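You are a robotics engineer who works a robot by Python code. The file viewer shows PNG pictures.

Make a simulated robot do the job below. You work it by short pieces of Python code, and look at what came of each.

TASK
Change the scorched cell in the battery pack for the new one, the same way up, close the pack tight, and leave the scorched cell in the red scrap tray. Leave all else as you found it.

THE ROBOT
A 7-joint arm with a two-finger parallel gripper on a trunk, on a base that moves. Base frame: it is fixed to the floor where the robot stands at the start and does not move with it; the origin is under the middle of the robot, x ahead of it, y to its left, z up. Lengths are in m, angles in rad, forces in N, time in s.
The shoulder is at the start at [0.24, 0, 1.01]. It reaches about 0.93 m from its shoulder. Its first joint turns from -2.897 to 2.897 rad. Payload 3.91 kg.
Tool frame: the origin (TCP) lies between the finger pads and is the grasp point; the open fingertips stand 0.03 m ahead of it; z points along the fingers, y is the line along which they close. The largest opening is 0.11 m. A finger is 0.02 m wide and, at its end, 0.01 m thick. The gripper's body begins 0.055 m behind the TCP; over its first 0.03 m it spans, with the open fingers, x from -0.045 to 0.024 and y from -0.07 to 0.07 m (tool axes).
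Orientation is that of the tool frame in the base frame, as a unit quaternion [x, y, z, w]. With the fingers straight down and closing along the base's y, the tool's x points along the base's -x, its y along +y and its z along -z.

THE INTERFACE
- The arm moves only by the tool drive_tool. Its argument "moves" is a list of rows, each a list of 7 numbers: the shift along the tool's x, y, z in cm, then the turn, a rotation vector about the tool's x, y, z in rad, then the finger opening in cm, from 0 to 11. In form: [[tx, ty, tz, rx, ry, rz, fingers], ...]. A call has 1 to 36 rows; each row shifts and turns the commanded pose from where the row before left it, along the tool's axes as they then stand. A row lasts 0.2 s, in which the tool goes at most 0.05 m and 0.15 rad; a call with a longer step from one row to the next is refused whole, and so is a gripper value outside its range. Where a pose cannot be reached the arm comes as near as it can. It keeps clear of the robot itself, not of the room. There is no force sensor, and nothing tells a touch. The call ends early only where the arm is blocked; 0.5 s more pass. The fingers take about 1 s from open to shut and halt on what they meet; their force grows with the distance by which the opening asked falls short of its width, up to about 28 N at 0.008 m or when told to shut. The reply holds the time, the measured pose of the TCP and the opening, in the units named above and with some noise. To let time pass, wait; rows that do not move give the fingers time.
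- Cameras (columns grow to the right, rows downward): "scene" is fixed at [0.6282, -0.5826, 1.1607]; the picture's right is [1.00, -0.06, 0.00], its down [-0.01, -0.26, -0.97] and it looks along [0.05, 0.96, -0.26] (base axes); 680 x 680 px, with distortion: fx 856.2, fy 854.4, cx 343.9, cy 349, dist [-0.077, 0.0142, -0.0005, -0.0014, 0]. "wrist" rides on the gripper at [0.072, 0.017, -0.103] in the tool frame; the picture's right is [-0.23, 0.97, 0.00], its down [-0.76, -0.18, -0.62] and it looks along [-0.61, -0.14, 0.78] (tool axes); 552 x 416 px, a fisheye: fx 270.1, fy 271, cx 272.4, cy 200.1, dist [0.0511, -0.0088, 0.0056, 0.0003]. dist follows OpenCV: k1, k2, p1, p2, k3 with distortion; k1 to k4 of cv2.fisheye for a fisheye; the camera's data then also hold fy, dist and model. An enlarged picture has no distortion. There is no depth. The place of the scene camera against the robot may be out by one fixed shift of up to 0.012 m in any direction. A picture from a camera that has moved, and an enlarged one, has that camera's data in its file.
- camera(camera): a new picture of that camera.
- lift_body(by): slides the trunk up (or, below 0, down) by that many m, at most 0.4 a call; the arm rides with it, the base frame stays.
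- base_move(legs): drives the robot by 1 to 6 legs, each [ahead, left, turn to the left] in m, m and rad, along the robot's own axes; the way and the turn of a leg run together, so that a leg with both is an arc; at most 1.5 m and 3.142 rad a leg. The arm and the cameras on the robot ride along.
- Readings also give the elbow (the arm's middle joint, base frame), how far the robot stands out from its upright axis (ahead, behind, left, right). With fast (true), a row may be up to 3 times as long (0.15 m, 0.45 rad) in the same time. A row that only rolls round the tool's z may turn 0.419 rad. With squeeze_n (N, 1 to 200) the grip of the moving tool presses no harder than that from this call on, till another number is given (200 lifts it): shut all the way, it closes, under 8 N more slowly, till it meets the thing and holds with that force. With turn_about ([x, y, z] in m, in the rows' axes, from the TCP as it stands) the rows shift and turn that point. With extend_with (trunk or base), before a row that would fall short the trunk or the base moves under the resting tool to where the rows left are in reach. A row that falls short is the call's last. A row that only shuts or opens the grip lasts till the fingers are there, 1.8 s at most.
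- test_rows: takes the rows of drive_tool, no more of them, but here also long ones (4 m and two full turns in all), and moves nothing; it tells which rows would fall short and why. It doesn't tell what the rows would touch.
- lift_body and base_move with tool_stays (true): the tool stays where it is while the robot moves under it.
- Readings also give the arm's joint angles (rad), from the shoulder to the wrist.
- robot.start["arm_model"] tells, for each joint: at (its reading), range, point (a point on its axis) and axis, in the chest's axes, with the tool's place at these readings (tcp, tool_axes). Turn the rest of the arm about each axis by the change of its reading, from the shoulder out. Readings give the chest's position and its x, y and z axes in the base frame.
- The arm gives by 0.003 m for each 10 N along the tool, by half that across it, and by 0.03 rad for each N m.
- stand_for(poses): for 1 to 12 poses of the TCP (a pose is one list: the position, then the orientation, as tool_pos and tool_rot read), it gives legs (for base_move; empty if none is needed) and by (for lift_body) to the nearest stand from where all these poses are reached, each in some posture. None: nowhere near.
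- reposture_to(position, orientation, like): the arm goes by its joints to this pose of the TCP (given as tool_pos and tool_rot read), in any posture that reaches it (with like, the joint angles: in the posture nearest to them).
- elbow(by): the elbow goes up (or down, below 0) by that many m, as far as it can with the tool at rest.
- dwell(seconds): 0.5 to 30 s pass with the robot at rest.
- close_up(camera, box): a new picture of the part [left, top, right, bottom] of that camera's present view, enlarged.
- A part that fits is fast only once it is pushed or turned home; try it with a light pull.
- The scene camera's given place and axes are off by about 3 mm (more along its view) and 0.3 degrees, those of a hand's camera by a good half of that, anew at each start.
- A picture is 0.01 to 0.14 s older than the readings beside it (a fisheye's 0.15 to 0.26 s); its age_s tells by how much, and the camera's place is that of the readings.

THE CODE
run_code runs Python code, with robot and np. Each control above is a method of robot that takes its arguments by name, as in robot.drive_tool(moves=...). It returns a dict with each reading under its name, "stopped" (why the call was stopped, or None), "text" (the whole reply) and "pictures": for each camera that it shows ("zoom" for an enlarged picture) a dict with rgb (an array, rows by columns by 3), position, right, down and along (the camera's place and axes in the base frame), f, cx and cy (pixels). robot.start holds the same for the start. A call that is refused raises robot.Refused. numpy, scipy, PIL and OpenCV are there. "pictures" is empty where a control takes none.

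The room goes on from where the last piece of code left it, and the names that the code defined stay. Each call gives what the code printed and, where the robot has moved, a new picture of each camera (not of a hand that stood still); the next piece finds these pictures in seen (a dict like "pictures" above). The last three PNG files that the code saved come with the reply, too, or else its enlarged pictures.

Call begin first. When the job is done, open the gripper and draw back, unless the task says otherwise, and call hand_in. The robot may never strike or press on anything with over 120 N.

Request:
begin()

```text
The code runs in /workdir/runs/start0.
t: 0.0
tool_pos: [0.5, 0.2414, 1.125]
tool_rot: [-0.001, 1.0, 0.0, 0.0]
opening: 0.11
joint angles: [0.375, 2.025, -0.969, 1.895, -0.908, 1.92, -1.356]
elbow: [0.5442, -0.0896, 1.1842]
trunk travel left (down, up): [-0.525, 0.157]
robot x, y, heading: [0.001, 0.0021, -0.004]
stands out: [0.615, 0.34, 0.34, 0.34]
chest position: [0.1402, -0.0002, 1.0095]
chest axes: [[1.0, 0.0, 0.0], [0.0, 1.0, 0.0], [0.0, 0.0, 1.0]]
at 0 s; pictures: scene, wrist
```

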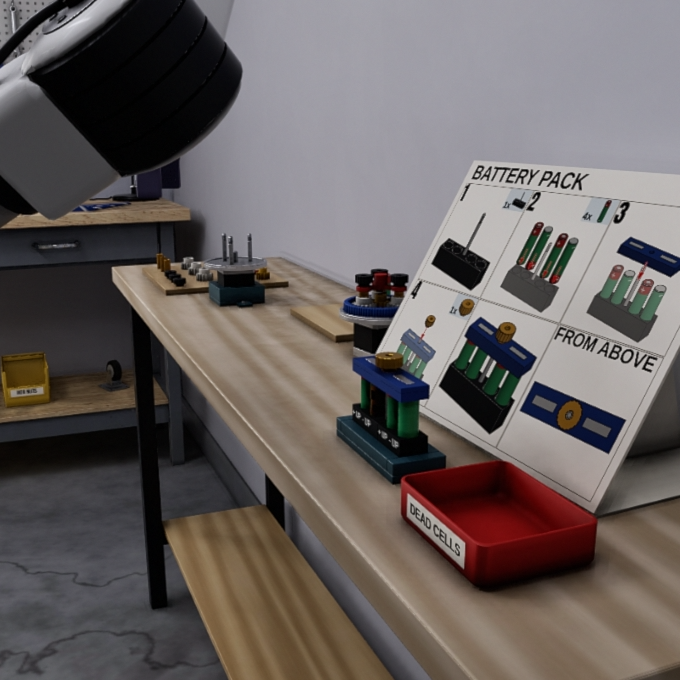

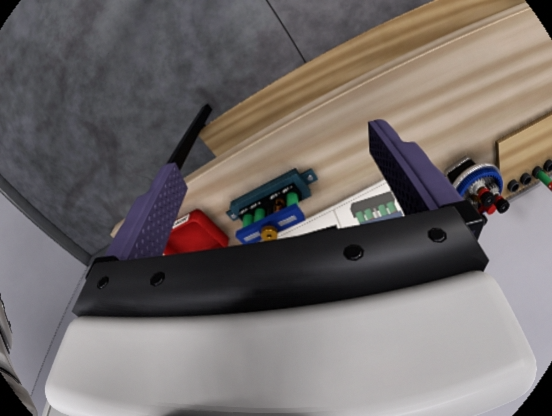

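```python
import numpy as np, cv2
from PIL import Image
print({k:v for k,v in robot.start.items() if k not in('pictures','text')})
for k,p in robot.start['pictures'].items():
    print(k,{a:b for a,b in p.items() if a!='rgb'})
r=robot.close_up(camera='scene',box=[320,335,470,485])
Image.fromarray(r['pictures']['zoom']['rgb']).save('a.png')
print({a:b for a,b in r['pictures']['zoom'].items() if a!='rgb'})
r=robot.close_up(camera='scene',box=[370,150,680,520])
Image.fromarray(r['pictures']['zoom']['rgb']).save('b.png')
r=robot.close_up(camera='scene',box=[130,190,430,400])
Image.fromarray(r['pictures']['zoom']['rgb']).save('c.png')
```

```text
{'stopped': None, 't': 0.0, 'tool_pos': [0.5, 0.2414, 1.125], 'tool_rot': [-0.001, 1.0, 0.0, 0.0], 'opening': 0.11, 'joint angles': [0.375, 2.025, -0.969, 1.895, -0.908, 1.92, -1.356], 'elbow': [0.5442, -0.0896, 1.1842], 'trunk travel left (down, up)': [-0.525, 0.157], 'robot x, y, heading': [0.001, 0.0021, -0.004], 'stands out': [0.615, 0.34, 0.34, 0.34], 'chest position': [0.1402, -0.0002, 1.0095], 'chest axes': [[1.0, 0.0, 0.0], [0.0, 1.0, 0.0], [0.0, 0.0, 1.0]], 'arm_model': {'at': [0.3749, 2.02528, -0.96883, 1.89455, -0.90827, 1.91986, -1.35682], 'range': [[-2.86234, 2.86234], [-1.15192, 2.16421], [-2.56563, 2.56563], [0.03491, 2.56563], [-2.86234, 2.86234], [-2.00713, 2.00713], [-3.00197, 3.00197]], 'point': [[0.1, 0.0, 0.1], [0.1, 0.0, 0.0], [0.1903, -0.0355, 0.0474], [0.4035, -0.0881, 0.176], [0.4093, 0.0162, 0.2359], [0.3605, 0.241, 0.3198], [0.3605, 0.241, 0.2498]], 'axis': [[0.0, 0.0, -1.0], [-0.3661, -0.9306, 0.0], [0.8361, -0.3289, 0.4391], [-0.5441, -0.3945, 0.7405], [-0.1993, 0.9181, 0.3426], [-0.9773, -0.212, -0.0003], [0.0002, 0.0006, -1.0]], 'slides': [False, False, False, False, False, False, False], 'tcp': [0.3605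, 0.2411, 0.1148], 'tool_axes': [[-1.0, 0.0003, -0.0002], [0.0003, 1.0, 0.0006], [0.0002, 0.0006, -1.0]]}}
scene {'position': array([ 0.6282, -0.5826,  1.1607]), 'right': array([ 0.9985, -0.0552,  0.    ]), 'down': array([-0.0142, -0.2564, -0.9665]), 'along': array([ 0.0534,  0.965 , -0.2568]), 'f': 856.2, 'cx': 343.9, 'cy': 349.0, 'fy': 854.4, 'dist': array([-0.077 ,  0.0142, -0.0005, -0.0014,  0.    ]), 'model': 'radial', 'age_s': 0.048}
wrist {'position': array([0.4294, 0.2581, 1.227 ]), 'right': array([2.273e-01, 9.739e-01, 5.000e-04]), 'down': array([ 0.7619, -0.1781,  0.6227]), 'along': array([ 0.6065, -0.1412, -0.7824]), 'f': 270.1, 'cx': 272.4, 'cy': 200.1, 'fy': 271.0, 'dist': array([ 0.0511, -0.0088,  0.0056,  0.0003]), 'model': 'fisheye', 'age_s': 0.185}
{'position': array([ 0.6282, -0.5826,  1.1607]), 'right': array([ 0.9985, -0.0552,  0.    ]), 'down': array([-0.0142, -0.2564, -0.9665]), 'along': array([ 0.0534,  0.965 , -0.2568]), 'f': 3856.0, 'cx': 108.6, 'cy': 63.2, 'age_s': 0.048}
at 0 s; pictures: a.png, b.png, c.png
```

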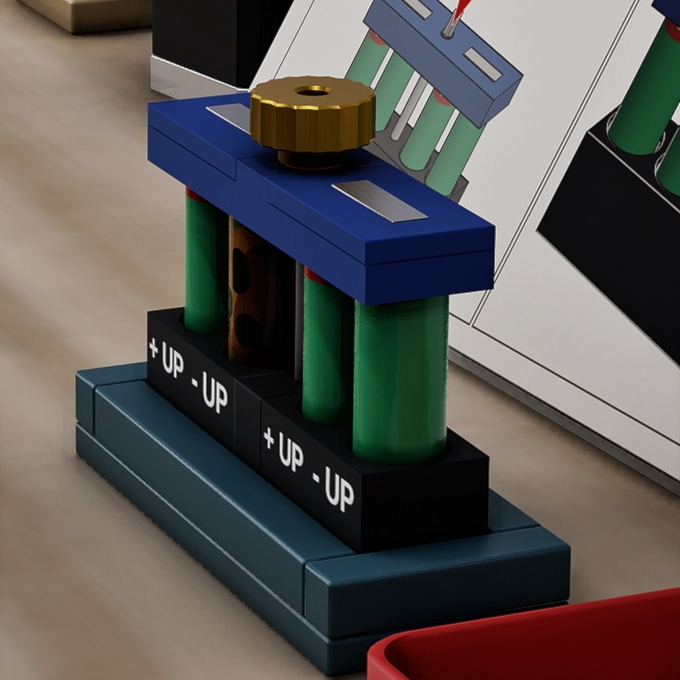

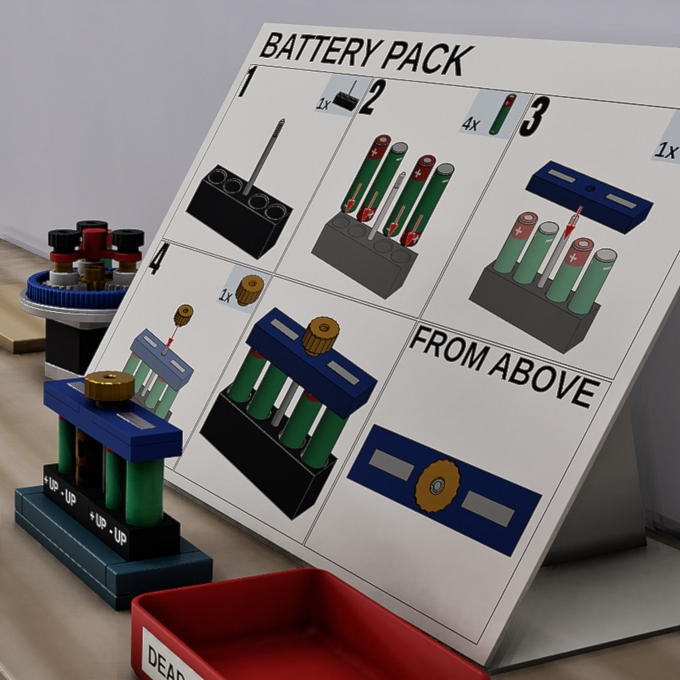

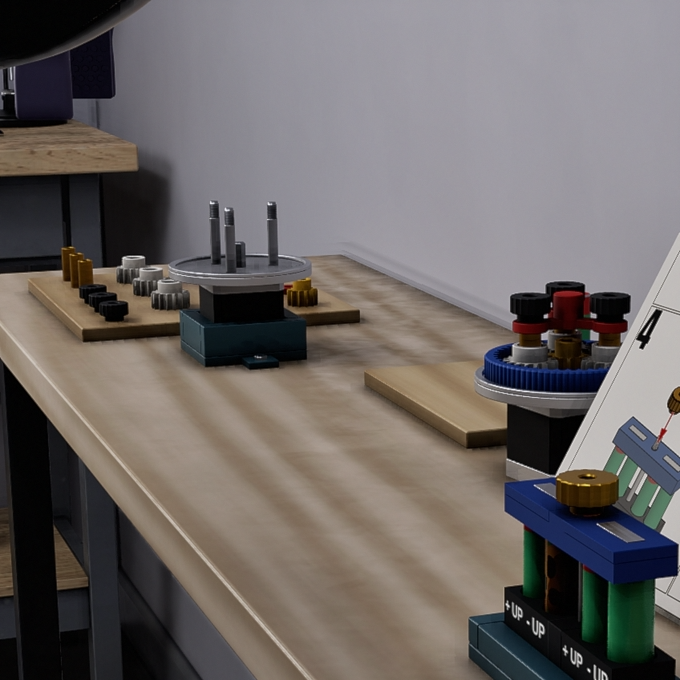

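```python
r=robot.close_up(camera='wrist',box=[430,90,552,230])
Image.fromarray(r['pictures']['zoom']['rgb']).save('a.png')
print({a:b for a,b in r['pictures']['zoom'].items() if a!='rgb'})
r=robot.close_up(camera='wrist',box=[160,140,340,280])
Image.fromarray(r['pictures']['zoom']['rgb']).save('b.png')
print({a:b for a,b in r['pictures']['zoom'].items() if a!='rgb'})
print(r['text'])
```

```text
{'position': array([0.4294, 0.2581, 1.227 ]), 'right': array([2.273e-01, 9.739e-01, 5.000e-04]), 'down': array([ 0.7619, -0.1781,  0.6227]), 'along': array([ 0.6065, -0.1412, -0.7824]), 'f': 556.4, 'cx': -361.5, 'cy': 409.8, 'age_s': 0.185}
{'position': array([0.4294, 0.2581, 1.227 ]), 'right': array([2.273e-01, 9.739e-01, 5.000e-04]), 'down': array([ 0.7619, -0.1781,  0.6227]), 'along': array([ 0.6065, -0.1412, -0.7824]), 'f': 776.7, 'cx': 348.9, 'cy': 244.1, 'age_s': 0.185}
2.88 times; it has an f, cx and cy of its own
at 0 s; pictures: a.png, b.png
```

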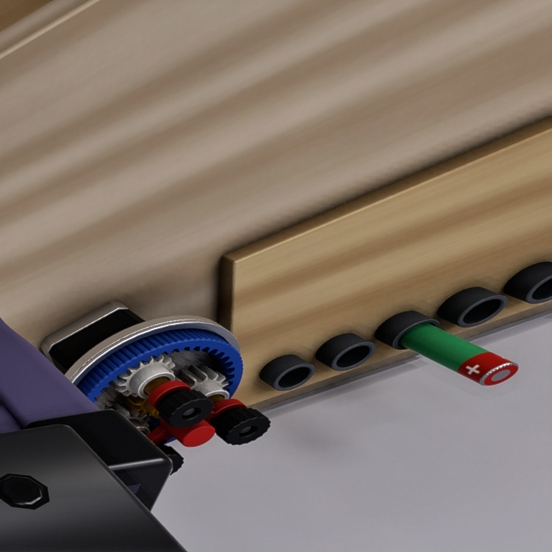

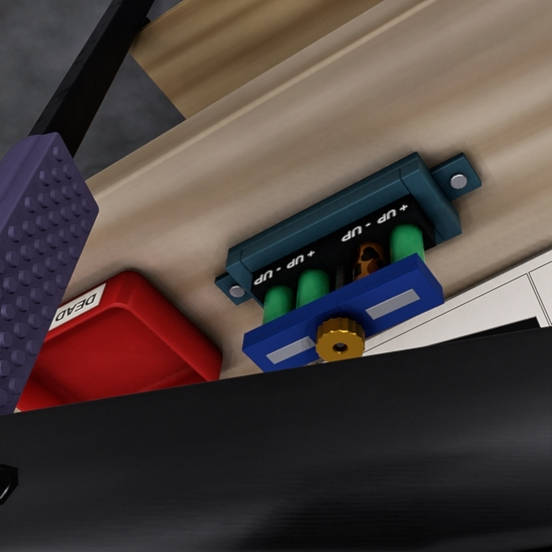

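```python
from scipy.spatial.transform import Rotation as Rot
from scipy.optimize import least_squares
np.set_printoptions(precision=4,suppress=True,linewidth=150)
def camR(p): return np.array([p['right'],p['down'],p['along']],float).T
def ray(p,u,v):
    m=p.get('model')
    if m is None:
        d=np.array([(u-p['cx'])/p['f'],(v-p['cy'])/p['f'],1.])
    else:
        K=np.array([[p['f'],0,p['cx']],[0,p['fy'],p['cy']],[0,0,1.]])
        pt=np.array([[[u,v]]],float)
        q=(cv2.fisheye.undistortPoints(pt,K,np.array(p['dist'])) if m=='fisheye' else cv2.undistortPoints(pt,K,np.array(p['dist'])))[0,0]
        d=np.array([q[0],q[1],1.])
    d=camR(p)@d
    return np.array(p['position'],float),d/np.linalg.norm(d)
def proj(p,X):
    X=np.atleast_2d(np.array(X,float))
    c=(X-p['position'])@camR(p)
    m=p.get('model')
    if m is None:
        o=np.c_[p['f']*c[:,0]/c[:,2]+p['cx'],p['f']*c[:,1]/c[:,2]+p['cy']]
    else:
        K=np.array([[p['f'],0,p['cx']],[0,p['fy'],p['cy']],[0,0,1.]])
        if m=='fisheye':
            o=cv2.fisheye.projectPoints(c[None],np.zeros(3),np.zeros(3),K,np.array(p['dist']))[0][0]
        else:
            o=cv2.projectPoints(c,np.zeros(3),np.zeros(3),K,np.array(p['dist']))[0][:,0]
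    return o[0] if len(o)==1 else o
def tri(*rays):
    A=np.zeros((3,3));b=np.zeros(3)
    for o,d in rays:
        M=np.eye(3)-np.outer(d,d);A+=M;b+=M@o
    X=np.linalg.solve(A,b)
    return X,np.array([np.linalg.norm(np.cross(X-o,d)) for o,d in rays])
def onz(r,z):
    o,d=r;return o+d*(z-o[2])/d[2]
S0=robot.start['pictures']['scene'];W0=robot.start['pictures']['wrist']
def mk(p,f,cx,cy): return dict(position=p['position'],right=p['right'],down=p['down'],along=p['along'],f=f,cx=cx,cy=cy)
sa=mk(S0,3856,108.6,63.2);wb=mk(W0,776.7,348.9,244.1);wa=mk(W0,556.4,-361.5,409.8)
print('nut',tri(ray(sa,313,91),ray(wb,341,347)))
print('lid near front top',tri(ray(sa,366,241),ray(wb,243,349)))
print('lid far front top',tri(ray(sa,148,102),ray(wb,428,275)))
print('base near front top',tri(ray(sa,331,586),ray(wb,227,262)))
print('base far front top',tri(ray(sa,76,372),ray(wb,422,165)))
print('board corner',tri(ray(S0,335,336),ray(wa,233,262)))
```

```text
nut (array([0.7125, 0.1884, 0.9479]), array([0.0014, 0.0014]))
lid near front top (array([0.7171, 0.1323, 0.9328]), array([0.0014, 0.0014]))
lid far front top (array([0.6833, 0.239 , 0.9338]), array([0.0012, 0.0012]))
base near front top (array([0.7087, 0.1179, 0.8662]), array([0.0024, 0.0024]))
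base far front top (array([0.6653, 0.2449, 0.8671]), array([0.0015, 0.0015]))
board corner (array([0.6818, 0.6269, 0.8583]), array([0.0005, 0.0005]))
at 0 s; pictures: none, as the robot has not moved
```

```python
r=robot.camera(camera='wrist');print(r.keys(),r['text'])
print('cell ring',onz(ray(wa,405,330),0.87), 'cell top',onz(ray(wa,500,374),0.925))
for n,uv in dict(cardBR=(594,512),cardBL=(420,411),trayF=(480,589),trayR=(596,557),trayL=(402,518)).items():
    print(n,onz(ray(S0,*uv),0.846))
for uv in [(112,267),(200,372),(300,490),(440,660),(280,258)]:
    print(onz(ray(S0,*uv),0.846))
```

```text
dict_keys(['stopped', 'text', 'taken', 'pictures']) taken
cell ring [0.7615 0.7606 0.87  ] cell top [0.7636 0.7646 0.925 ]
cardBR [0.8736 0.056  0.846 ]
cardBL [0.7641 0.3233 0.846 ]
trayF [ 0.7525 -0.0587  0.846 ]
trayR [ 0.8493 -0.0199  0.846 ]
trayL [0.7114 0.0558 0.846 ]
[0.2106 1.3505 0.846 ]
[0.5002 0.4936 0.846 ]
[0.628  0.1163 0.846 ]
[ 0.7113 -0.1388  0.846 ]
[0.588  1.4567 0.846 ]
at 0 s; pictures: none, as the robot has not moved
```

```python
R0=np.diag([-1.,1,-1])
def Rz(d): return Rot.from_euler('z',d,degrees=True).as_matrix()
def Ry(d): return Rot.from_euler('y',d,degrees=True).as_matrix()
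def Rx(d): return Rot.from_euler('x',d,degrees=True).as_matrix()
class St: pass
st=St(); st.p=np.array([0.5,0.2414,1.125]); st.R=R0.copy(); st.g=11.
def upd(r,show=True):
    st.last=r; st.mp=np.array(r['tool_pos']); st.mR=Rot.from_quat(r['tool_rot']).as_matrix(); st.q=np.array(r['joint angles'])
    e=Rot.from_matrix(st.mR@st.R.T).as_rotvec()
    if show: print('t',r['t'],'pos',st.mp,'err mm',np.round((st.mp-st.p)*1000,1),'rot',np.round(e,3),'open',r['opening'],'q',np.round(st.q,2),'STOP '+str(r['stopped']) if r['stopped'] else '')
    return r
def sync():
    st.p=st.mp.copy(); st.R=st.mR.copy()
def rows_to(p0,Ra,p1,Rb,g,v=0.04,w=0.12):
    rv=Rot.from_matrix(Ra.T@Rb).as_rotvec()
    n=int(max(1,np.ceil(np.linalg.norm(p1-p0)/v-1e-9),np.ceil(np.linalg.norm(rv)/w-1e-9)))
    rows=[];Rc=Ra
    for i in range(n):
        d=Rc.T@(p1-p0)/n*100
        rows.append([*map(float,d),*map(float,rv/n),float(g)])
        Rc=Rc@Rot.from_rotvec(rv/n).as_matrix()
    return rows
def apply(rows):
    for x in rows:
        st.p=st.p+st.R@np.array(x[:3])/100; st.R=st.R@Rot.from_rotvec(x[3:6]).as_matrix(); st.g=x[6]
def drive(rows,show=True,**kw):
    for i in range(0,len(rows),36):
        r=robot.drive_tool(moves=rows[i:i+36],**kw); apply(rows[i:i+36]); upd(r,show and i+36>=len(rows) or bool(r['stopped']))
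        if r['stopped']:
            print(r['text']); sync(); raise RuntimeError('stopped')
    return r
def goto(p=None,R=None,g=None,v=0.04,w=0.12,show=True,**kw):
    p=st.p if p is None else np.array(p,float); R=st.R if R is None else R; g=st.g if g is None else g
    return drive(rows_to(st.p,st.R,p,R,g,v,w),show,**kw)
def test(wps):
    rows=[];p,R=st.p,st.R
    for p1,R1 in wps:
        p1=np.array(p1,float); rows+=rows_to(p,R,p1,R1,st.g,v=1,w=1.0);p,R=p1,R1
    print(robot.test_rows(moves=rows)['text'])
def grip(g,**kw): return drive([[0,0,0,0,0,0,float(g)]],**kw)
def zoom(cam,box,name=None):
    z=robot.close_up(camera=cam,box=[float(b) for b in box])['pictures']['zoom']
    if name: Image.fromarray(z['rgb']).save(name)
    return z
def cam(c): return robot.camera(camera=c)['pictures'][c]
def zoomat(c,X,half,name=None):
    p=cam(c);u,v=proj(p,X);H,Wd=p['rgb'].shape[:2]
    u=np.clip(u,half,Wd-half);v=np.clip(v,half,H-half)
    return zoom(c,[u-half,v-half,u+half,v+half],name)
U=np.array([-np.sin(np.radians(18)),np.cos(np.radians(18)),0]);N=np.array([U[1],-U[0],0]);Z=np.array([0,0,1.])
nut=np.array([0.7125,0.1884,0.948])
test([(nut-0.06*N+0.08*Z,Rz(18)@R0)])
r=goto(nut-0.06*N+0.08*Z,Rz(18)@R0)
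print(r['text'])
```

```text
every row is in reach
t 1.6 pos [0.6564 0.1709 1.0256] err mm [ 1.   1.  -2.4] rot [0.001 0.006 0.001] open 0.11 q [ 0.58  1.88 -1.23  1.8  -1.18  1.82 -2.13] 
t: 1.6
tool_pos: [0.6564, 0.1709, 1.0256]
tool_rot: [-0.157, 0.988, 0.001, -0.003]
opening: 0.11
joint angles: [0.578, 1.88, -1.227, 1.801, -1.176, 1.817, -2.128]
elbow: [0.5425, -0.1552, 1.1266]
joints allow a turn about the tool's z of: [5.236, -0.873]
trunk travel left (down, up): [-0.525, 0.157]
robot x, y, heading: [0.001, 0.0021, -0.004]
stands out: [0.705, 0.34, 0.34, 0.34]
chest position: [0.1401, -0.0002, 1.0092]
chest axes: [[1.0, 0.0, 0.0001], [0.0, 1.0, 0.0], [-0.0001, 0.0, 1.0]]
at 2 s; pictures: scene, wrist
```

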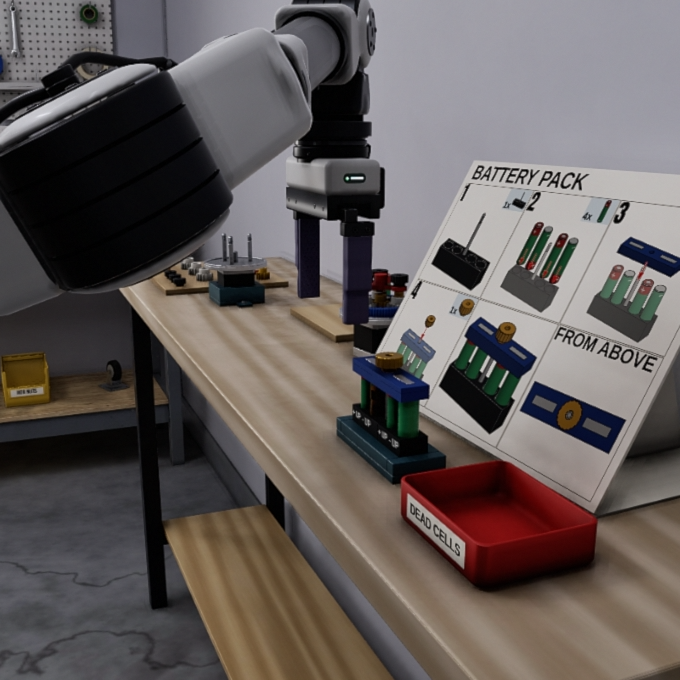

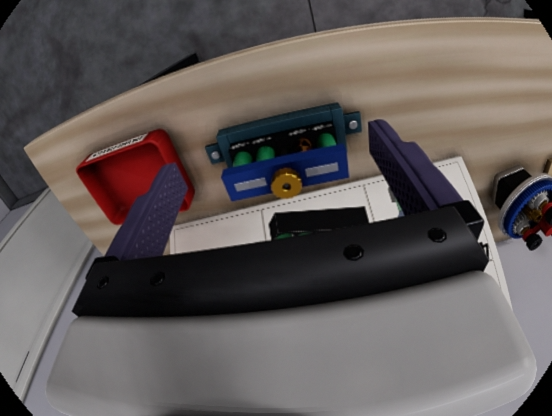

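```python
def settle(n=3,show=True):
    P=[];E=[]
    for i in range(n):
        r=upd(robot.dwell(seconds=0.5),False);P.append(st.mp);E.append(Rot.from_matrix(st.mR@st.R.T).as_rotvec())
    P=np.array(P);st.ap=P.mean(0);st.aR=Rot.from_rotvec(np.mean(E,0)).as_matrix()@st.R
    if show: print('avg',st.ap,'err',np.round((st.ap-st.p)*1000,2),'sd',np.round(P.std(0)*1000,2),'rot',np.mean(E,0),'open',r['opening'])
settle(6)
for i in range(3):
    p=cam('wrist');print(p['position'],p['along'])
def info(z): return {k:z[k] for k in('f','cx','cy')}
w1=zoom('wrist',[200,80,370,250],'a.png');print(info(w1))
s1=zoom('scene',[270,200,410,340],'b.png');print(info(s1))
s1b=zoom('scene',[335,340,448,453],'c.png');print(info(s1b))
```

```text
avg [0.6561 0.171  1.0258] err [ 0.66  1.16 -2.2 ] sd [0.   0.04 0.  ] rot [-0.0003  0.002  -0.0029] open 0.11
[0.5827 0.1644 1.1302] [ 0.618   0.0517 -0.7845]
[0.5827 0.1644 1.1302] [ 0.618   0.0517 -0.7845]
[0.5827 0.1644 1.1302] [ 0.618   0.0517 -0.7845]
{'f': 800.9, 'cx': 232.5, 'cy': 394.3}
{'f': 4138.7, 'cx': 358.4, 'cy': 723.6}
{'f': 5126.8, 'cx': 53.8, 'cy': 54.0}
at 5 s; pictures: scene, wrist, a.png, b.png, c.png
```

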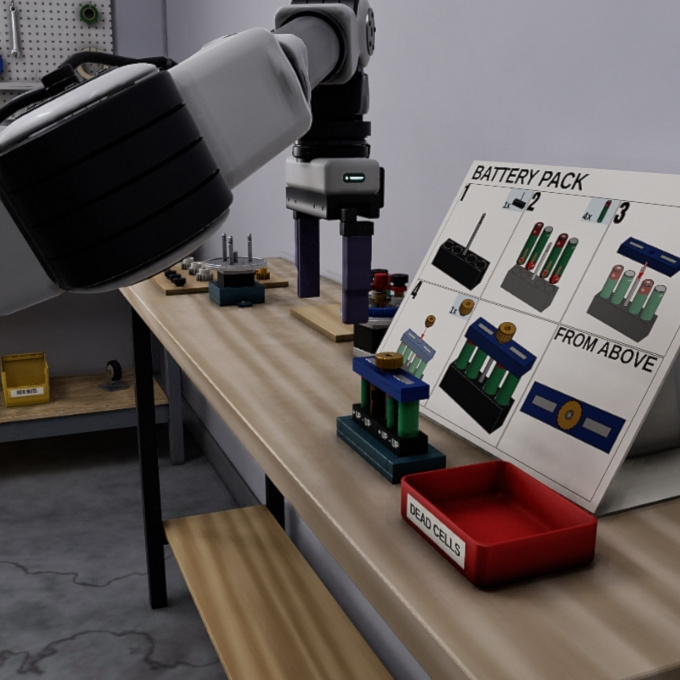

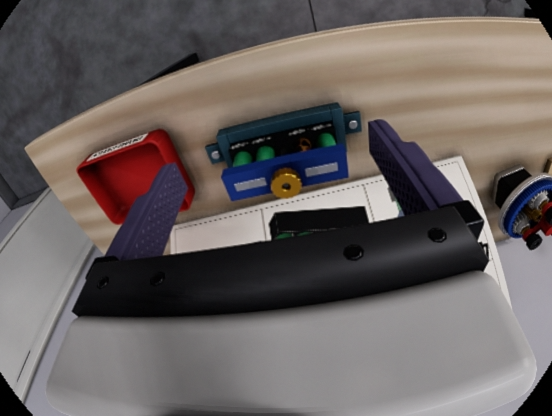

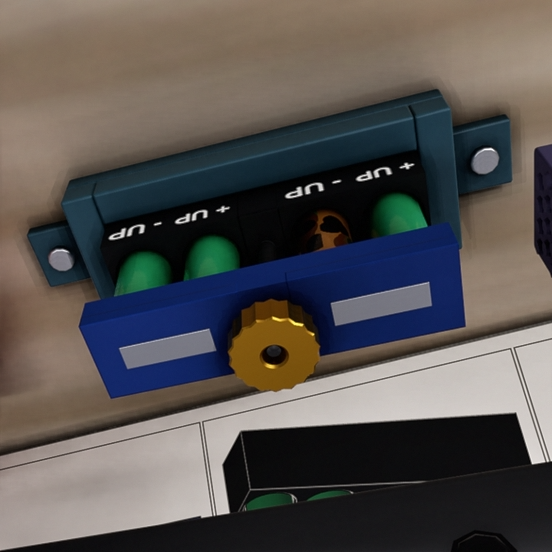

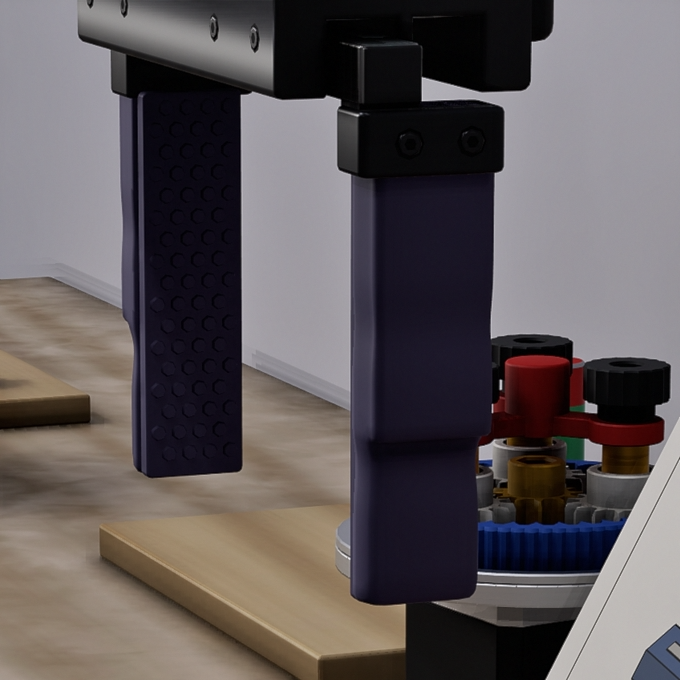

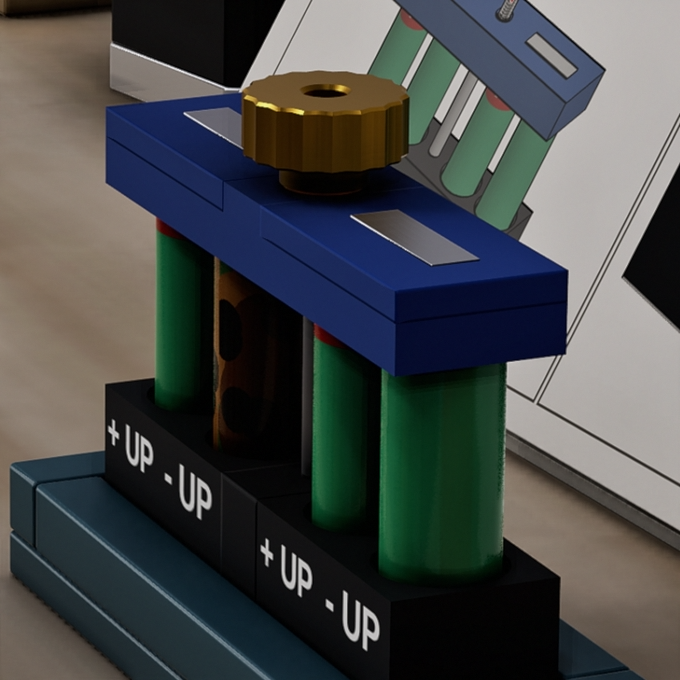

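```python
views=[]
def snap(X,half=70,name=None,g=None):
    robot.dwell(seconds=0.5); upd(robot.dwell(seconds=0.5),False)
    z=zoomat('wrist',X,half,name); z['tp']=st.mp.copy(); z['tR']=st.mR.copy(); z['cp']=st.p.copy(); z['cR']=st.R.copy()
    return z
lidc=nut-0.014*Z
poses=[(nut-0.06*N+0.08*Z,Rz(18)@R0),
 (nut-0.02*N+0.055*Z,Rz(18)@R0),
 (nut+0.07*Z-0.03*(Rz(55)@[1,0,0]),Rz(55)@R0),
 (nut+0.07*Z-0.03*(Rz(-25)@[1,0,0]),Rz(-25)@R0),
 (nut+0.07*Z-0.04*(Rz(-72)@[1,0,0]),Rz(-72)@R0),
 (nut+0.05*Z-0.08*N,Rz(18)@Ry(-25)@R0)]
test(poses[1:])
for p,R in poses:
    goto(p,R); views.append(snap(lidc,92))
def sheet(ims,name,cols=3):
    ims=[i['rgb'] if isinstance(i,dict) else i for i in ims]
    h=max(i.shape[0] for i in ims);w=max(i.shape[1] for i in ims)
    rows=-(-len(ims)//cols);o=np.zeros((rows*h,cols*w,3),np.uint8)
    for k,i in enumerate(ims): o[(k//cols)*h:(k//cols)*h+i.shape[0],(k%cols)*w:(k%cols)*w+i.shape[1]]=i
    Image.fromarray(o).save(name)
sheet(views,'a.png')
```

```text
every row is in reach
t 5.0 pos [0.6561 0.171  1.0258] err mm [ 0.7  1.1 -2.2] rot [-0.     0.002 -0.003] open 0.11 q [ 0.58  1.88 -1.23  1.8  -1.18  1.82 -2.12] 
t 6.9 pos [0.6948 0.1834 1.0029] err mm [ 1.3  1.2 -0.1] rot [-0.003  0.004 -0.003] open 0.11 q [ 0.51  1.85 -1.3   1.69 -1.25  1.8  -2.2 ] 
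t 9.5 pos [0.6966 0.1648 1.0183] err mm [1.3 1.  0.3] rot [0.004 0.002 0.005] open 0.11 q [ 0.55  1.86 -1.27  1.7  -1.24  1.82 -2.88] 
t 13.2 pos [0.6848 0.2002 1.0178] err mm [-0.5 -0.9 -0.2] rot [-0.004  0.001 -0.001] open 0.11 q [ 0.5   1.99 -1.38  1.68 -1.13  1.7  -1.46] 
t 16.1 pos [0.6994 0.2285 1.0178] err mm [-0.7  2.1 -0.2] rot [-0.003 -0.    -0.   ] open 0.11 q [ 0.4   1.98 -1.41  1.59 -1.16  1.71 -0.64] 
t 20.2 pos [0.6358 0.162  0.9994] err mm [-0.6 -1.7  1.4] rot [ 0.    -0.005  0.005] open 0.11 q [ 0.78  1.84 -1.17  2.22 -1.52  1.55 -1.95]
at 21 s; pictures: scene, wrist, a.png
```

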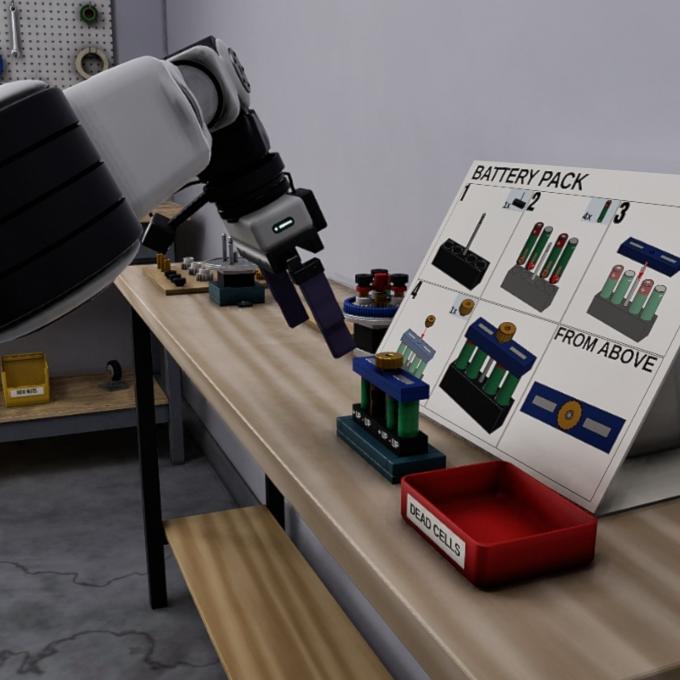

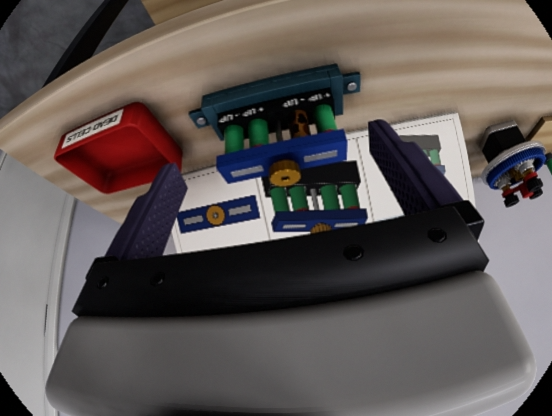

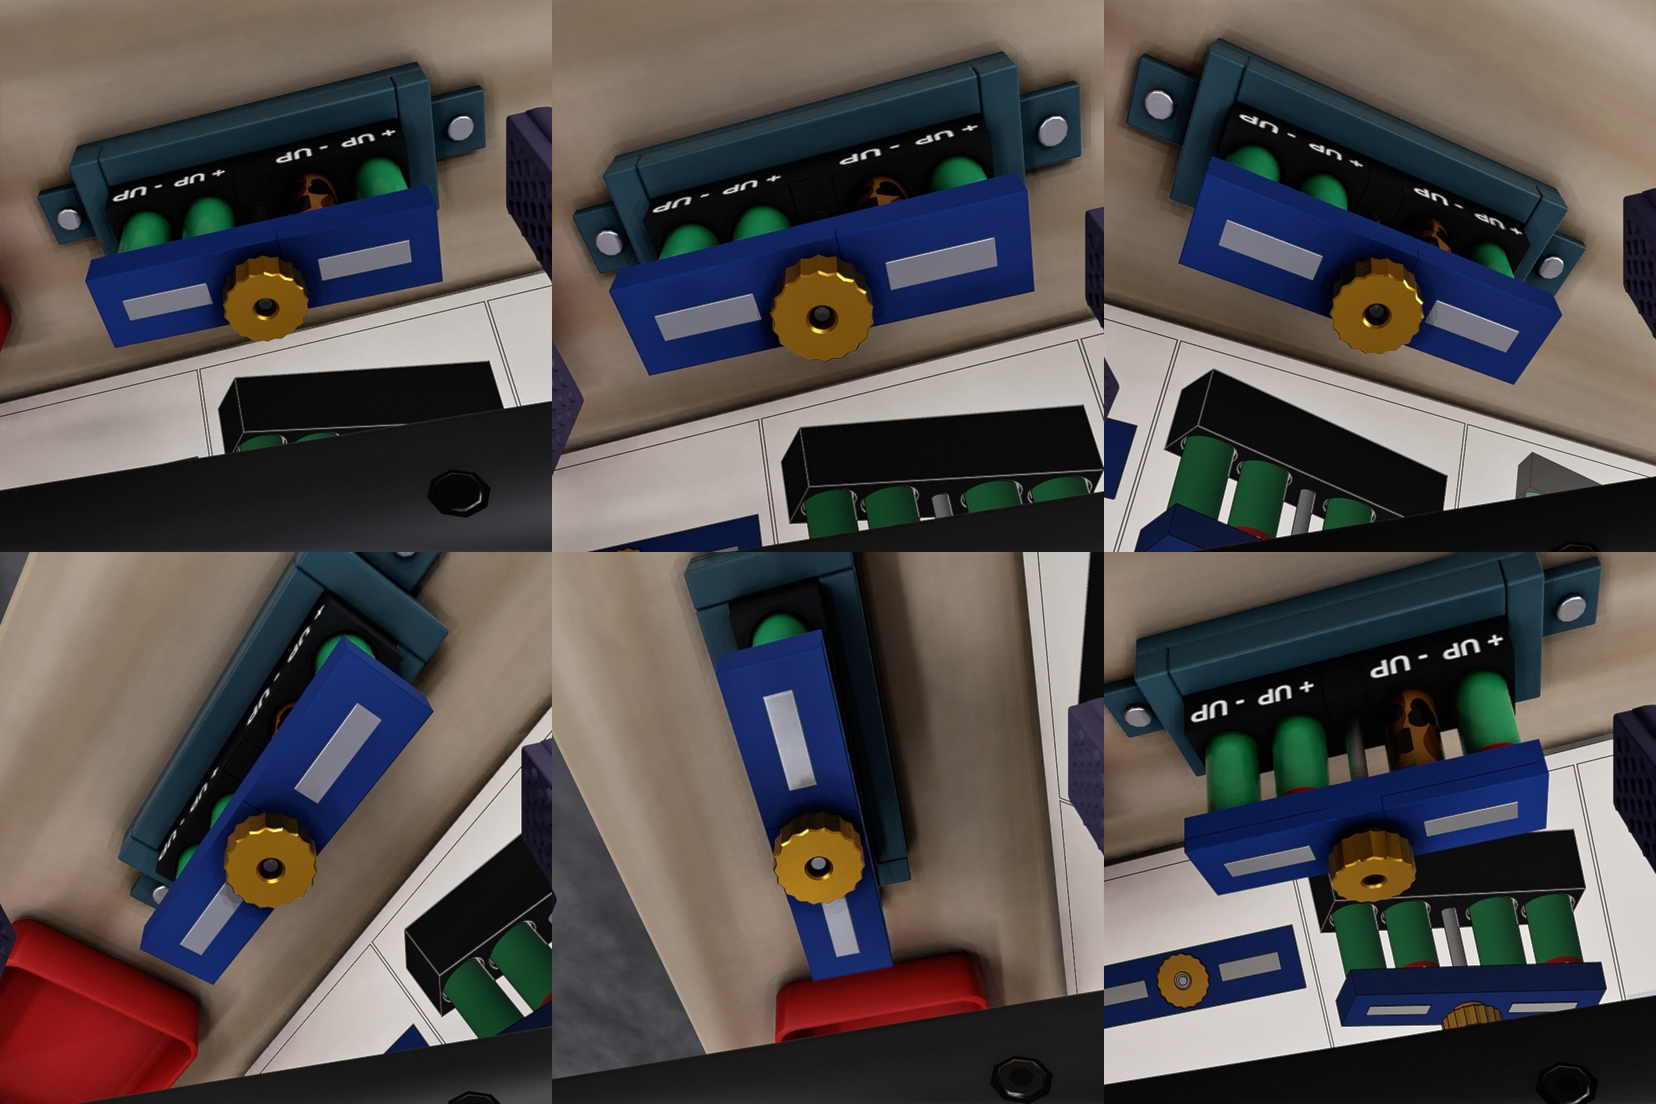

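```python
raw=[dict(A1=(123,299),A2=(206,283),A3=(212,303),A4=(130,321),B2=(319,259),B1=(409,240),B4=(411,262),B3=(322,281),bA=(68,218),bB=(460,128),nut=(266,306)),
dict(A1=(654,315),A2=(753,294),A3=(761,318),A4=(663,341),B2=(885,263),B1=(995,238),B4=(997,265),B3=(890,290),bA=(608,242),bB=(1053,131),nut=(822,317)),
dict(A1=(1227,219),A2=(1322,258),A3=(1314,280),A4=(1219,244),B2=(1437,300),B1=(1519,333),B4=(1508,352),B3=(1427,321),bA=(1159,104),bB=(1551,267),nut=(1377,314)),
dict(B1=(358,703),B4=(381,720),B3=(317,803),B2=(295,788),A1=(180,944),A4=(200,955),nut=(270,868)),
dict(B1=(764,696),B4=(792,690),B3=(816,785),B2=(790,790),A1=(838,957),A4=(859,953),nut=(819,866)),
dict(A1=(1224,864),A2=(1309,846),A3=(1316,859),A4=(1232,877),B2=(1424,822),B1=(1517,802),B4=(1518,817),B3=(1427,836),bA=(1138,717),bB=(1572,608),nut=(1374,880))]
def refine(z,uv,w=4):
    g=z['rgb'][:,:,0].astype(np.float32)
    q=cv2.cornerSubPix(g,np.array([[uv]],np.float32),(w,w),(-1,-1),(3,40,0.01))[0,0]
    return tuple(q) if np.linalg.norm(q-uv)<2.5 else uv
obs=[]
for k,d in enumerate(raw):
    for n,(u,v) in d.items():
        uv=(u-552*(k%3),v-552*(k//3))
        if n[0] in 'AB': uv=refine(views[k],uv)
        obs.append((k,n,np.array(uv,float)))
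names=sorted({o[1] for o in obs})
# nominal mount
z=views[0]
for z in views: print(z['tR'].T@(z['position']-z['tp']), Rot.from_matrix(z['tR'].T@camR(z)).as_rotvec())
Mp=np.mean([z['tR'].T@(z['position']-z['tp']) for z in views],0)
MR=Rot.from_matrix([z['tR'].T@camR(z) for z in views]).mean().as_matrix()
def wcam(z,x,mode='t'):
    tp,tR=(z['tp'],z['tR']) if mode=='t' else (z['cp'],z['cR'])
    Rc=tR@Rot.from_rotvec(x[3:6]).as_matrix()@MR
    o=dict(z);o.update(position=tp+tR@(Mp+x[:3]),right=Rc[:,0],down=Rc[:,1],along=Rc[:,2]);return o
X0=np.array([tri(*[ray(views[k],*uv) for k,m,uv in obs if m==n])[0] for n in names])
for mode in 'tc':
    def f(x):
        X=x[6:].reshape(-1,3);cs=[wcam(z,x,mode) for z in views]
        return np.r_[np.concatenate([proj(cs[k],X[names.index(n)])-uv for k,n,uv in obs]),x[:3]/0.002,x[3:6]/0.004]
    s=least_squares(f,np.r_[np.zeros(6),X0.ravel()],x_scale=0.001)
    print(mode,'rms',np.sqrt(np.mean(s.fun[:-6]**2)),s.x[:6])
    for k in range(6): print(k,np.mean([s.fun[2*i:2*i+2] for i,o in enumerate(obs) if o[0]==k],0))
    print(dict(zip(names,s.x[6:].reshape(-1,3))))
```

```text
[ 0.0721  0.0161 -0.1043] [-0.4771 -0.6005  1.722 ]
[ 0.0703  0.0169 -0.1029] [-0.4783 -0.6006  1.7216]
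[ 0.073   0.0165 -0.1017] [-0.4798 -0.6035  1.724 ]
[ 0.0714  0.0182 -0.1016] [-0.4808 -0.6013  1.7215]
[ 0.0721  0.0178 -0.1026] [-0.4767 -0.6039  1.7225]
[ 0.0725  0.0174 -0.1029] [-0.4797 -0.6013  1.723 ]
t rms 2.159178969589787 [-0.0021 -0.0005 -0.0055 -0.0103  0.017   0.0064]
0 [-1.0735  0.6806]
1 [1.2666 2.6681]
2 [-2.1998 -2.8071]
3 [ 0.0362 -0.7745]
4 [-2.1784  1.201 ]
5 [ 3.3869 -0.8976]
{'A1': array([0.7219, 0.1427, 0.9343]), 'A2': array([0.7119, 0.1692, 0.9357]), 'A3': array([0.7194, 0.1718, 0.9358]), 'A4': array([0.7295, 0.1453, 0.9342]), 'B1': array([0.6923, 0.2306, 0.9348]), 'B2': array([0.7013, 0.2037, 0.9347]), 'B3': array([0.7087, 0.2064, 0.935 ]), 'B4': array([0.6997, 0.2332, 0.9352]), 'bA': array([0.7338, 0.1121, 0.8593]), 'bB': array([0.6829, 0.2635, 0.8602]), 'nut': array([0.7108, 0.1879, 0.9491])}
c rms 2.4660419483809677 [-0.0075 -0.0011  0.0053  0.0024  0.0183 -0.0042]
0 [ 1.4976 -0.0451]
1 [3.5113 3.4942]
2 [-0.9848 -2.9777]
3 [-4.4874 -1.1952]
4 [ 0.4878 -0.6255]
5 [-1.482   0.6136]
{'A1': array([0.7223, 0.1439, 0.933 ]), 'A2': array([0.7125, 0.169 , 0.9339]), 'A3': array([0.7197, 0.1716, 0.934 ]), 'A4': array([0.7295, 0.1465, 0.933 ]), 'B1': array([0.693 , 0.2272, 0.9328]), 'B2': array([0.7019, 0.2018, 0.933 ]), 'B3': array([0.7089, 0.2044, 0.9332]), 'B4': array([0.7   , 0.2298, 0.9333]), 'bA': array([0.7351, 0.1138, 0.861 ]), 'bB': array([0.6845, 0.2581, 0.8602]), 'nut': array([0.7112, 0.187 , 0.9468])}
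at 21 s; pictures: none, as the robot has not moved
```

```python
def tool_from_cam(z):
    tR=camR(z)@MR.T; return z['position']-tR@Mp,tR
def wcam(z,x,mode='p'):
    tp,tR={'t':lambda:(z['tp'],z['tR']),'c':lambda:(z['cp'],z['cR']),'p':lambda:tool_from_cam(z)}[mode]()
    Rc=tR@Rot.from_rotvec(x[3:6]).as_matrix()@MR
    o=dict(z);o.update(position=tp+tR@(Mp+x[:3]),right=Rc[:,0],down=Rc[:,1],along=Rc[:,2]);return o
print(Mp)
for z in views:
    tp,tR=tool_from_cam(z);print('cam-derived - cmd',(tp-z['cp'])*1000,Rot.from_matrix(tR@z['cR'].T).as_rotvec(),' read - cmd',(z['tp']-z['cp'])*1000,Rot.from_matrix(z['tR']@z['cR'].T).as_rotvec())
for mode in 'p':
    def f(x):
        X=x[6:].reshape(-1,3);cs=[wcam(z,x,mode) for z in views]
        return np.r_[np.concatenate([proj(cs[k],X[names.index(n)])-uv for k,n,uv in obs]),x[:3]/0.002,x[3:6]/0.004]
    s=least_squares(f,np.r_[np.zeros(6),X0.ravel()],x_scale=0.001)
    print(mode,'rms',np.sqrt(np.mean(s.fun[:-6]**2)),s.x[:6])
    for k in range(6): print(k,np.mean([s.fun[2*i:2*i+2] for i,o in enumerate(obs) if o[0]==k],0))
    print(dict(zip(names,s.x[6:].reshape(-1,3))))
```

```text
[ 0.0719  0.0172 -0.1026]
cam-derived - cmd [ 0.6126  0.1771 -0.7104] [-0.001   0.0036 -0.0023]  read - cmd [ 0.6634  1.241  -2.2   ] [-0.0003  0.002  -0.0029]
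cam-derived - cmd [ 2.7368  1.4176 -0.0638] [-0.0004  0.0029 -0.0019]  read - cmd [ 1.2211  1.0803 -0.2   ] [-0.0003  0.002  -0.0029]
cam-derived - cmd [ 1.277  -0.3627 -0.3475] [0.003  0.0046 0.0013]  read - cmd [1.2073 0.8746 0.5   ] [0.0017 0.0054 0.0032]
cam-derived - cmd [ 0.4769 -0.1579 -1.1194] [-0.0025  0.0033  0.002 ]  read - cmd [-0.6108 -0.9785 -0.1   ] [-0.003   0.0048  0.0007]
cam-derived - cmd [-0.2985  2.0115  0.0886] [-0.0032  0.0018 -0.0013]  read - cmd [-0.5393  1.6577  0.1   ] [-0.0028 -0.0004 -0.0004]
cam-derived - cmd [-0.8983 -1.412   1.2702] [-0.0003 -0.0028  0.0004]  read - cmd [-0.2155 -1.5786  1.3   ] [-0.0014 -0.0028  0.0002]
p rms 1.1384020847833645 [ 0.0001 -0.0012 -0.003  -0.0035  0.0026 -0.0103]
0 [ 0.3849 -0.2426]
1 [ 0.8209 -0.1536]
2 [-1.6261  0.2896]
3 [-2.3546  0.1487]
4 [0.7342 0.6788]
5 [ 1.4702 -0.4218]
{'A1': array([0.7236, 0.1427, 0.9341]), 'A2': array([0.7136, 0.169 , 0.9349]), 'A3': array([0.7211, 0.1718, 0.9351]), 'A4': array([0.7312, 0.1455, 0.9342]), 'B1': array([0.6926, 0.2301, 0.934 ]), 'B2': array([0.7021, 0.2035, 0.9341]), 'B3': array([0.7094, 0.2063, 0.9344]), 'B4': array([0.6999, 0.2329, 0.9345]), 'bA': array([0.737 , 0.1124, 0.8599]), 'bB': array([0.6843, 0.2631, 0.8583]), 'nut': array([0.7118, 0.1879, 0.9483])}
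at 21 s; pictures: none, as the robot has not moved
```

```python
xcal=s.x[:6].copy()
goto([0.55,0.15,1.12],Rz(10)@R0)
r=upd(robot.base_move(legs=[[0,0.30,0],[0,0,0.17]]));sync();print(r['text'])
```

```text
t 22.5 pos [0.5508 0.1487 1.1208] err mm [ 0.8 -1.3  0.8] rot [ 0.002 -0.004  0.004] open 0.11 q [ 0.71  2.03 -0.96  1.94 -0.89  1.9  -1.82] 
t 26.3 pos [0.5157 0.5401 1.1209] err mm [-34.3 390.1   0.9] rot [ 0.003 -0.006  0.179] open 0.11 q [ 0.71  2.03 -0.96  1.94 -0.89  1.9  -1.82] 
t: 26.3
tool_pos: [0.5157, 0.5401, 1.1209]
tool_rot: [-0.176, 0.984, 0.001, 0.003]
opening: 0.11
joint angles: [0.709, 2.028, -0.956, 1.941, -0.892, 1.899, -1.824]
elbow: [0.522, 0.2085, 1.1892]
trunk travel left (down, up): [-0.526, 0.157]
robot x, y, heading: [0.0006, 0.2962, 0.177]
stands out: [0.597, 0.34, 0.34, 0.34]
chest position: [0.1376, 0.3233, 1.0108]
chest axes: [[0.9845, 0.1755, 0.0], [-0.1755, 0.9845, -0.0001], [0.0, 0.0001, 1.0]]
at 26 s; pictures: scene, wrist
```

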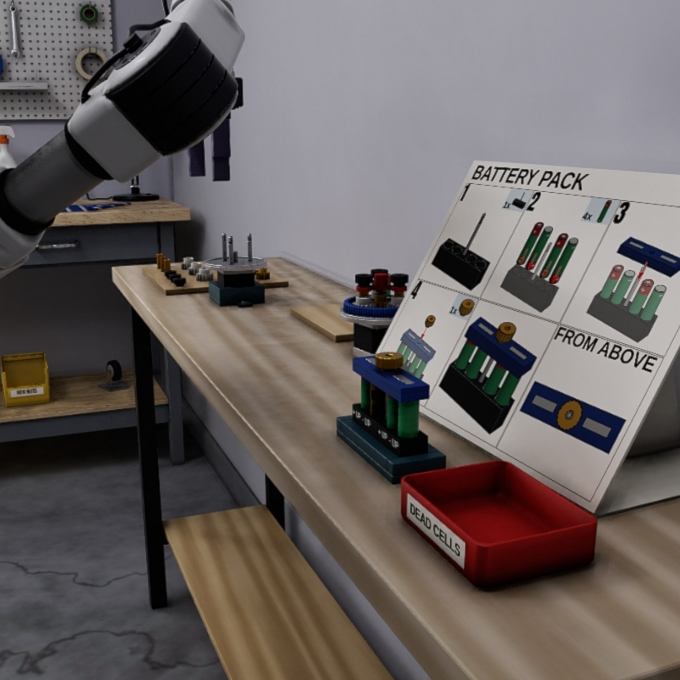

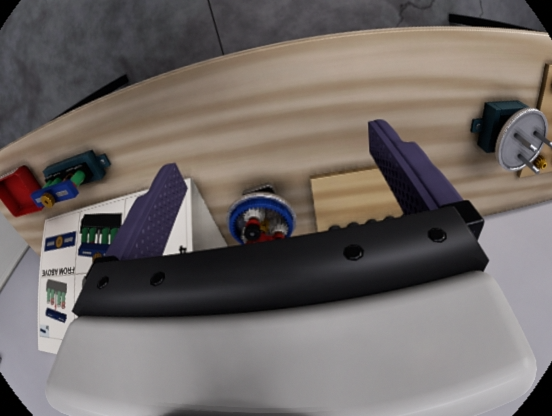

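```python
nc=np.array([0.7625,0.762,0.90])
wp=[(nc-0.14*N+0.15*Z,Rz(18)@Ry(-15)@R0),(nc-0.15*N+0.12*Z-0.1*U,Rz(45)@Ry(-25)@R0)]
test(wp)
v2=[]
for p,R in wp:
    goto(p,R); v2.append(snap(nc,100))
    print(info(v2[-1]))
sheet(v2,'a.png',2)
```

```text
every row is in reach
t 28.0 pos [0.6286 0.7198 1.0481] err mm [-0.8  1.1 -1.9] rot [-0.005 -0.001  0.001] open 0.11 q [ 0.25  1.99 -1.35  1.6  -1.39  1.69 -1.88] 
{'f': 659.0, 'cx': 226.0, 'cy': 381.5}
t 30.4 pos [0.6486 0.6209 1.0212] err mm [-2.1  0.4  1.2] rot [ 0.002 -0.003 -0.001] open 0.11 q [ 0.65  1.82 -1.2   1.96 -1.5   1.49 -2.37] 
{'f': 651.5, 'cx': 169.6, 'cy': 375.6}
at 31 s; pictures: scene, wrist, a.png
```

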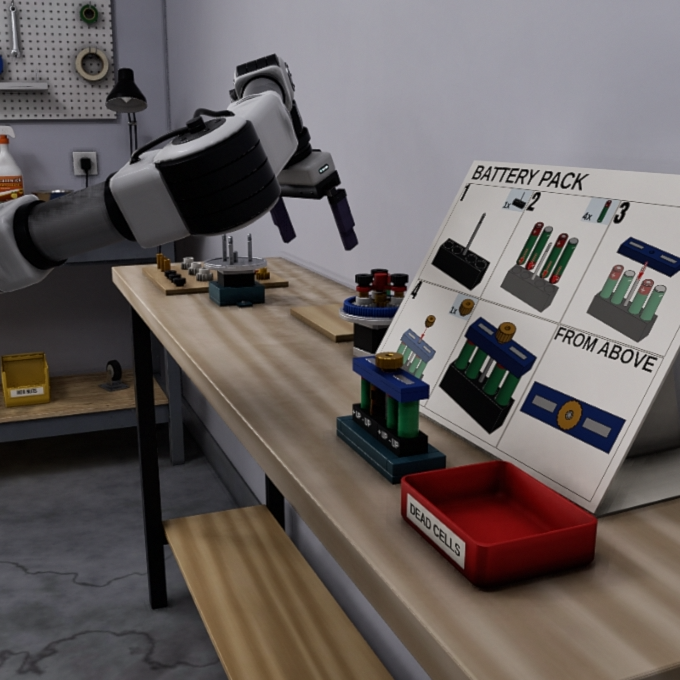

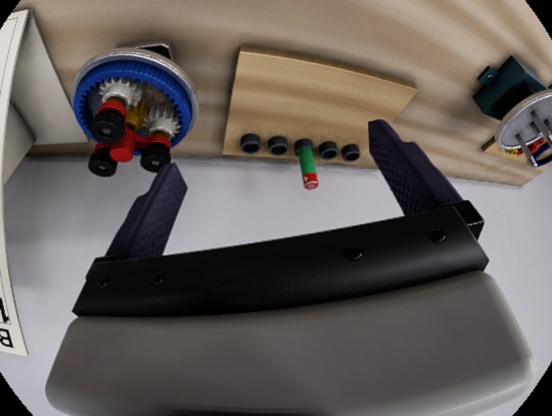

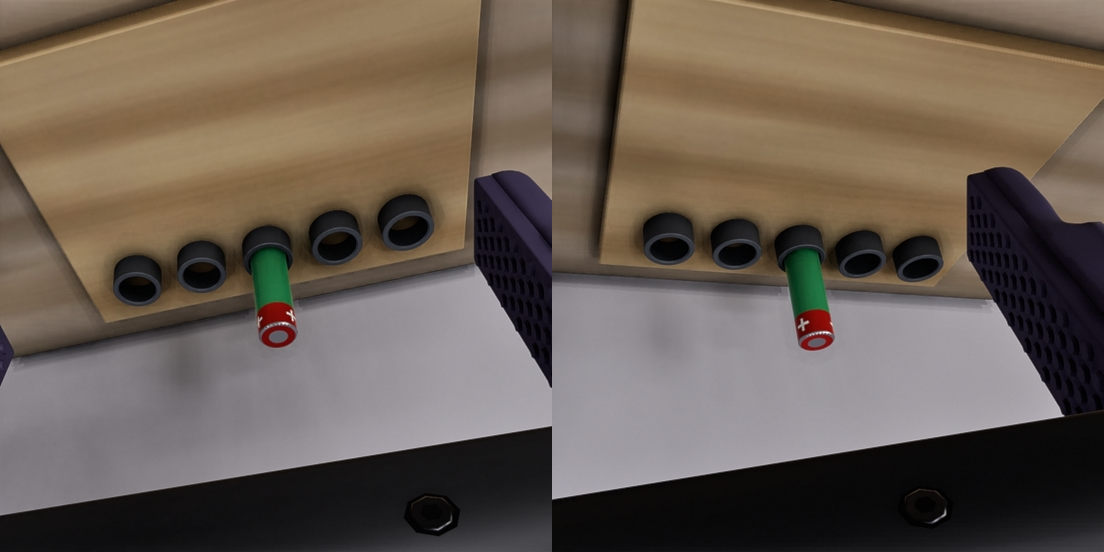

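```python
def W(z): return wcam(z,xcal)
a,b=W(v2[0]),W(v2[1])
for n,(p,q) in dict(top=((278,336),(816,342)),r1=((138,290),(669,249)),r2=((202,275),(737,254)),r4=((336,245),(859,263)),r5=((406,230),(920,267)),boardBL=((106,322),(600,264)),boardBR=((464,249),(936,287))).items():
    print(n,tri(ray(a,*p),ray(b,q[0]-552,q[1])))
for uv in [(100,338),(400,279)]: print('wall',onz(ray(a,*uv),0.846),onz(ray(a,*uv),0.846)@N)
nut=np.array([0.7115,0.1878,0.948])
goto([0.58,0.50,1.08],Rz(18)@R0)
goto(nut+0.10*Z-0.05*N,Rz(18)@R0)
r=goto(nut+0.045*Z,Rz(18)@R0,g=6);print(r['text'])
```

```text
top (array([0.7657, 0.7671, 0.9259]), array([0.0002, 0.0002]))
r1 (array([0.7915, 0.6993, 0.8728]), array([0.0001, 0.0001]))
r2 (array([0.7783, 0.7333, 0.8732]), array([0.0002, 0.0002]))
r4 (array([0.7552, 0.8016, 0.8714]), array([0.0005, 0.0005]))
r5 (array([0.7399, 0.8339, 0.8744]), array([0.0002, 0.0002]))
boardBL (array([0.8333, 0.6797, 0.8602]), array([0.0006, 0.0006]))
boardBR (array([0.7606, 0.8768, 0.8623]), array([0.0004, 0.0004]))
wall [0.864  0.6739 0.846 ] 1.0299445493173993
wall [0.801  0.8569 0.846 ] 1.026583195756214
t 33.0 pos [0.5791 0.5024 1.0787] err mm [-0.9  2.4 -1.3] rot [ 0.002 -0.002  0.003] open 0.11 q [ 0.83  1.95 -1.06  1.93 -1.01  1.87 -1.99] 
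t 35.3 pos [0.6594 0.1717 1.048 ] err mm [-4.5 -0.6 -0. ] rot [ 0.    -0.002  0.005] open 0.11 q [ 1.48  1.86 -1.17  1.74 -1.19  1.89 -2.91] 
t 36.2 pos [0.7082 0.1883 0.9939] err mm [-3.3  0.5  0.9] rot [0.003 0.005 0.001] open 0.0601 q [ 1.36  1.81 -1.29  1.68 -1.29  1.82 -2.9 ] 
t: 36.2
tool_pos: [0.7082, 0.1883, 0.9939]
tool_rot: [-0.157, 0.988, 0.002, -0.002]
opening: 0.0601
joint angles: [1.365, 1.808, -1.292, 1.682, -1.293, 1.817, -2.896]
elbow: [0.3955, 0.0322, 1.1043]
joints allow a turn about the tool's z of: [1.92, 0.0]
trunk travel left (down, up): [-0.526, 0.157]
robot x, y, heading: [0.0006, 0.2962, 0.177]
stands out: [0.726, 0.34, 0.34, 0.401]
chest position: [0.1373, 0.3236, 1.0103]
chest axes: [[0.9844, 0.1758, 0.0001], [-0.1758, 0.9844, 0.0], [-0.0001, 0.0, 1.0]]
at 36 s; pictures: scene, wrist
```

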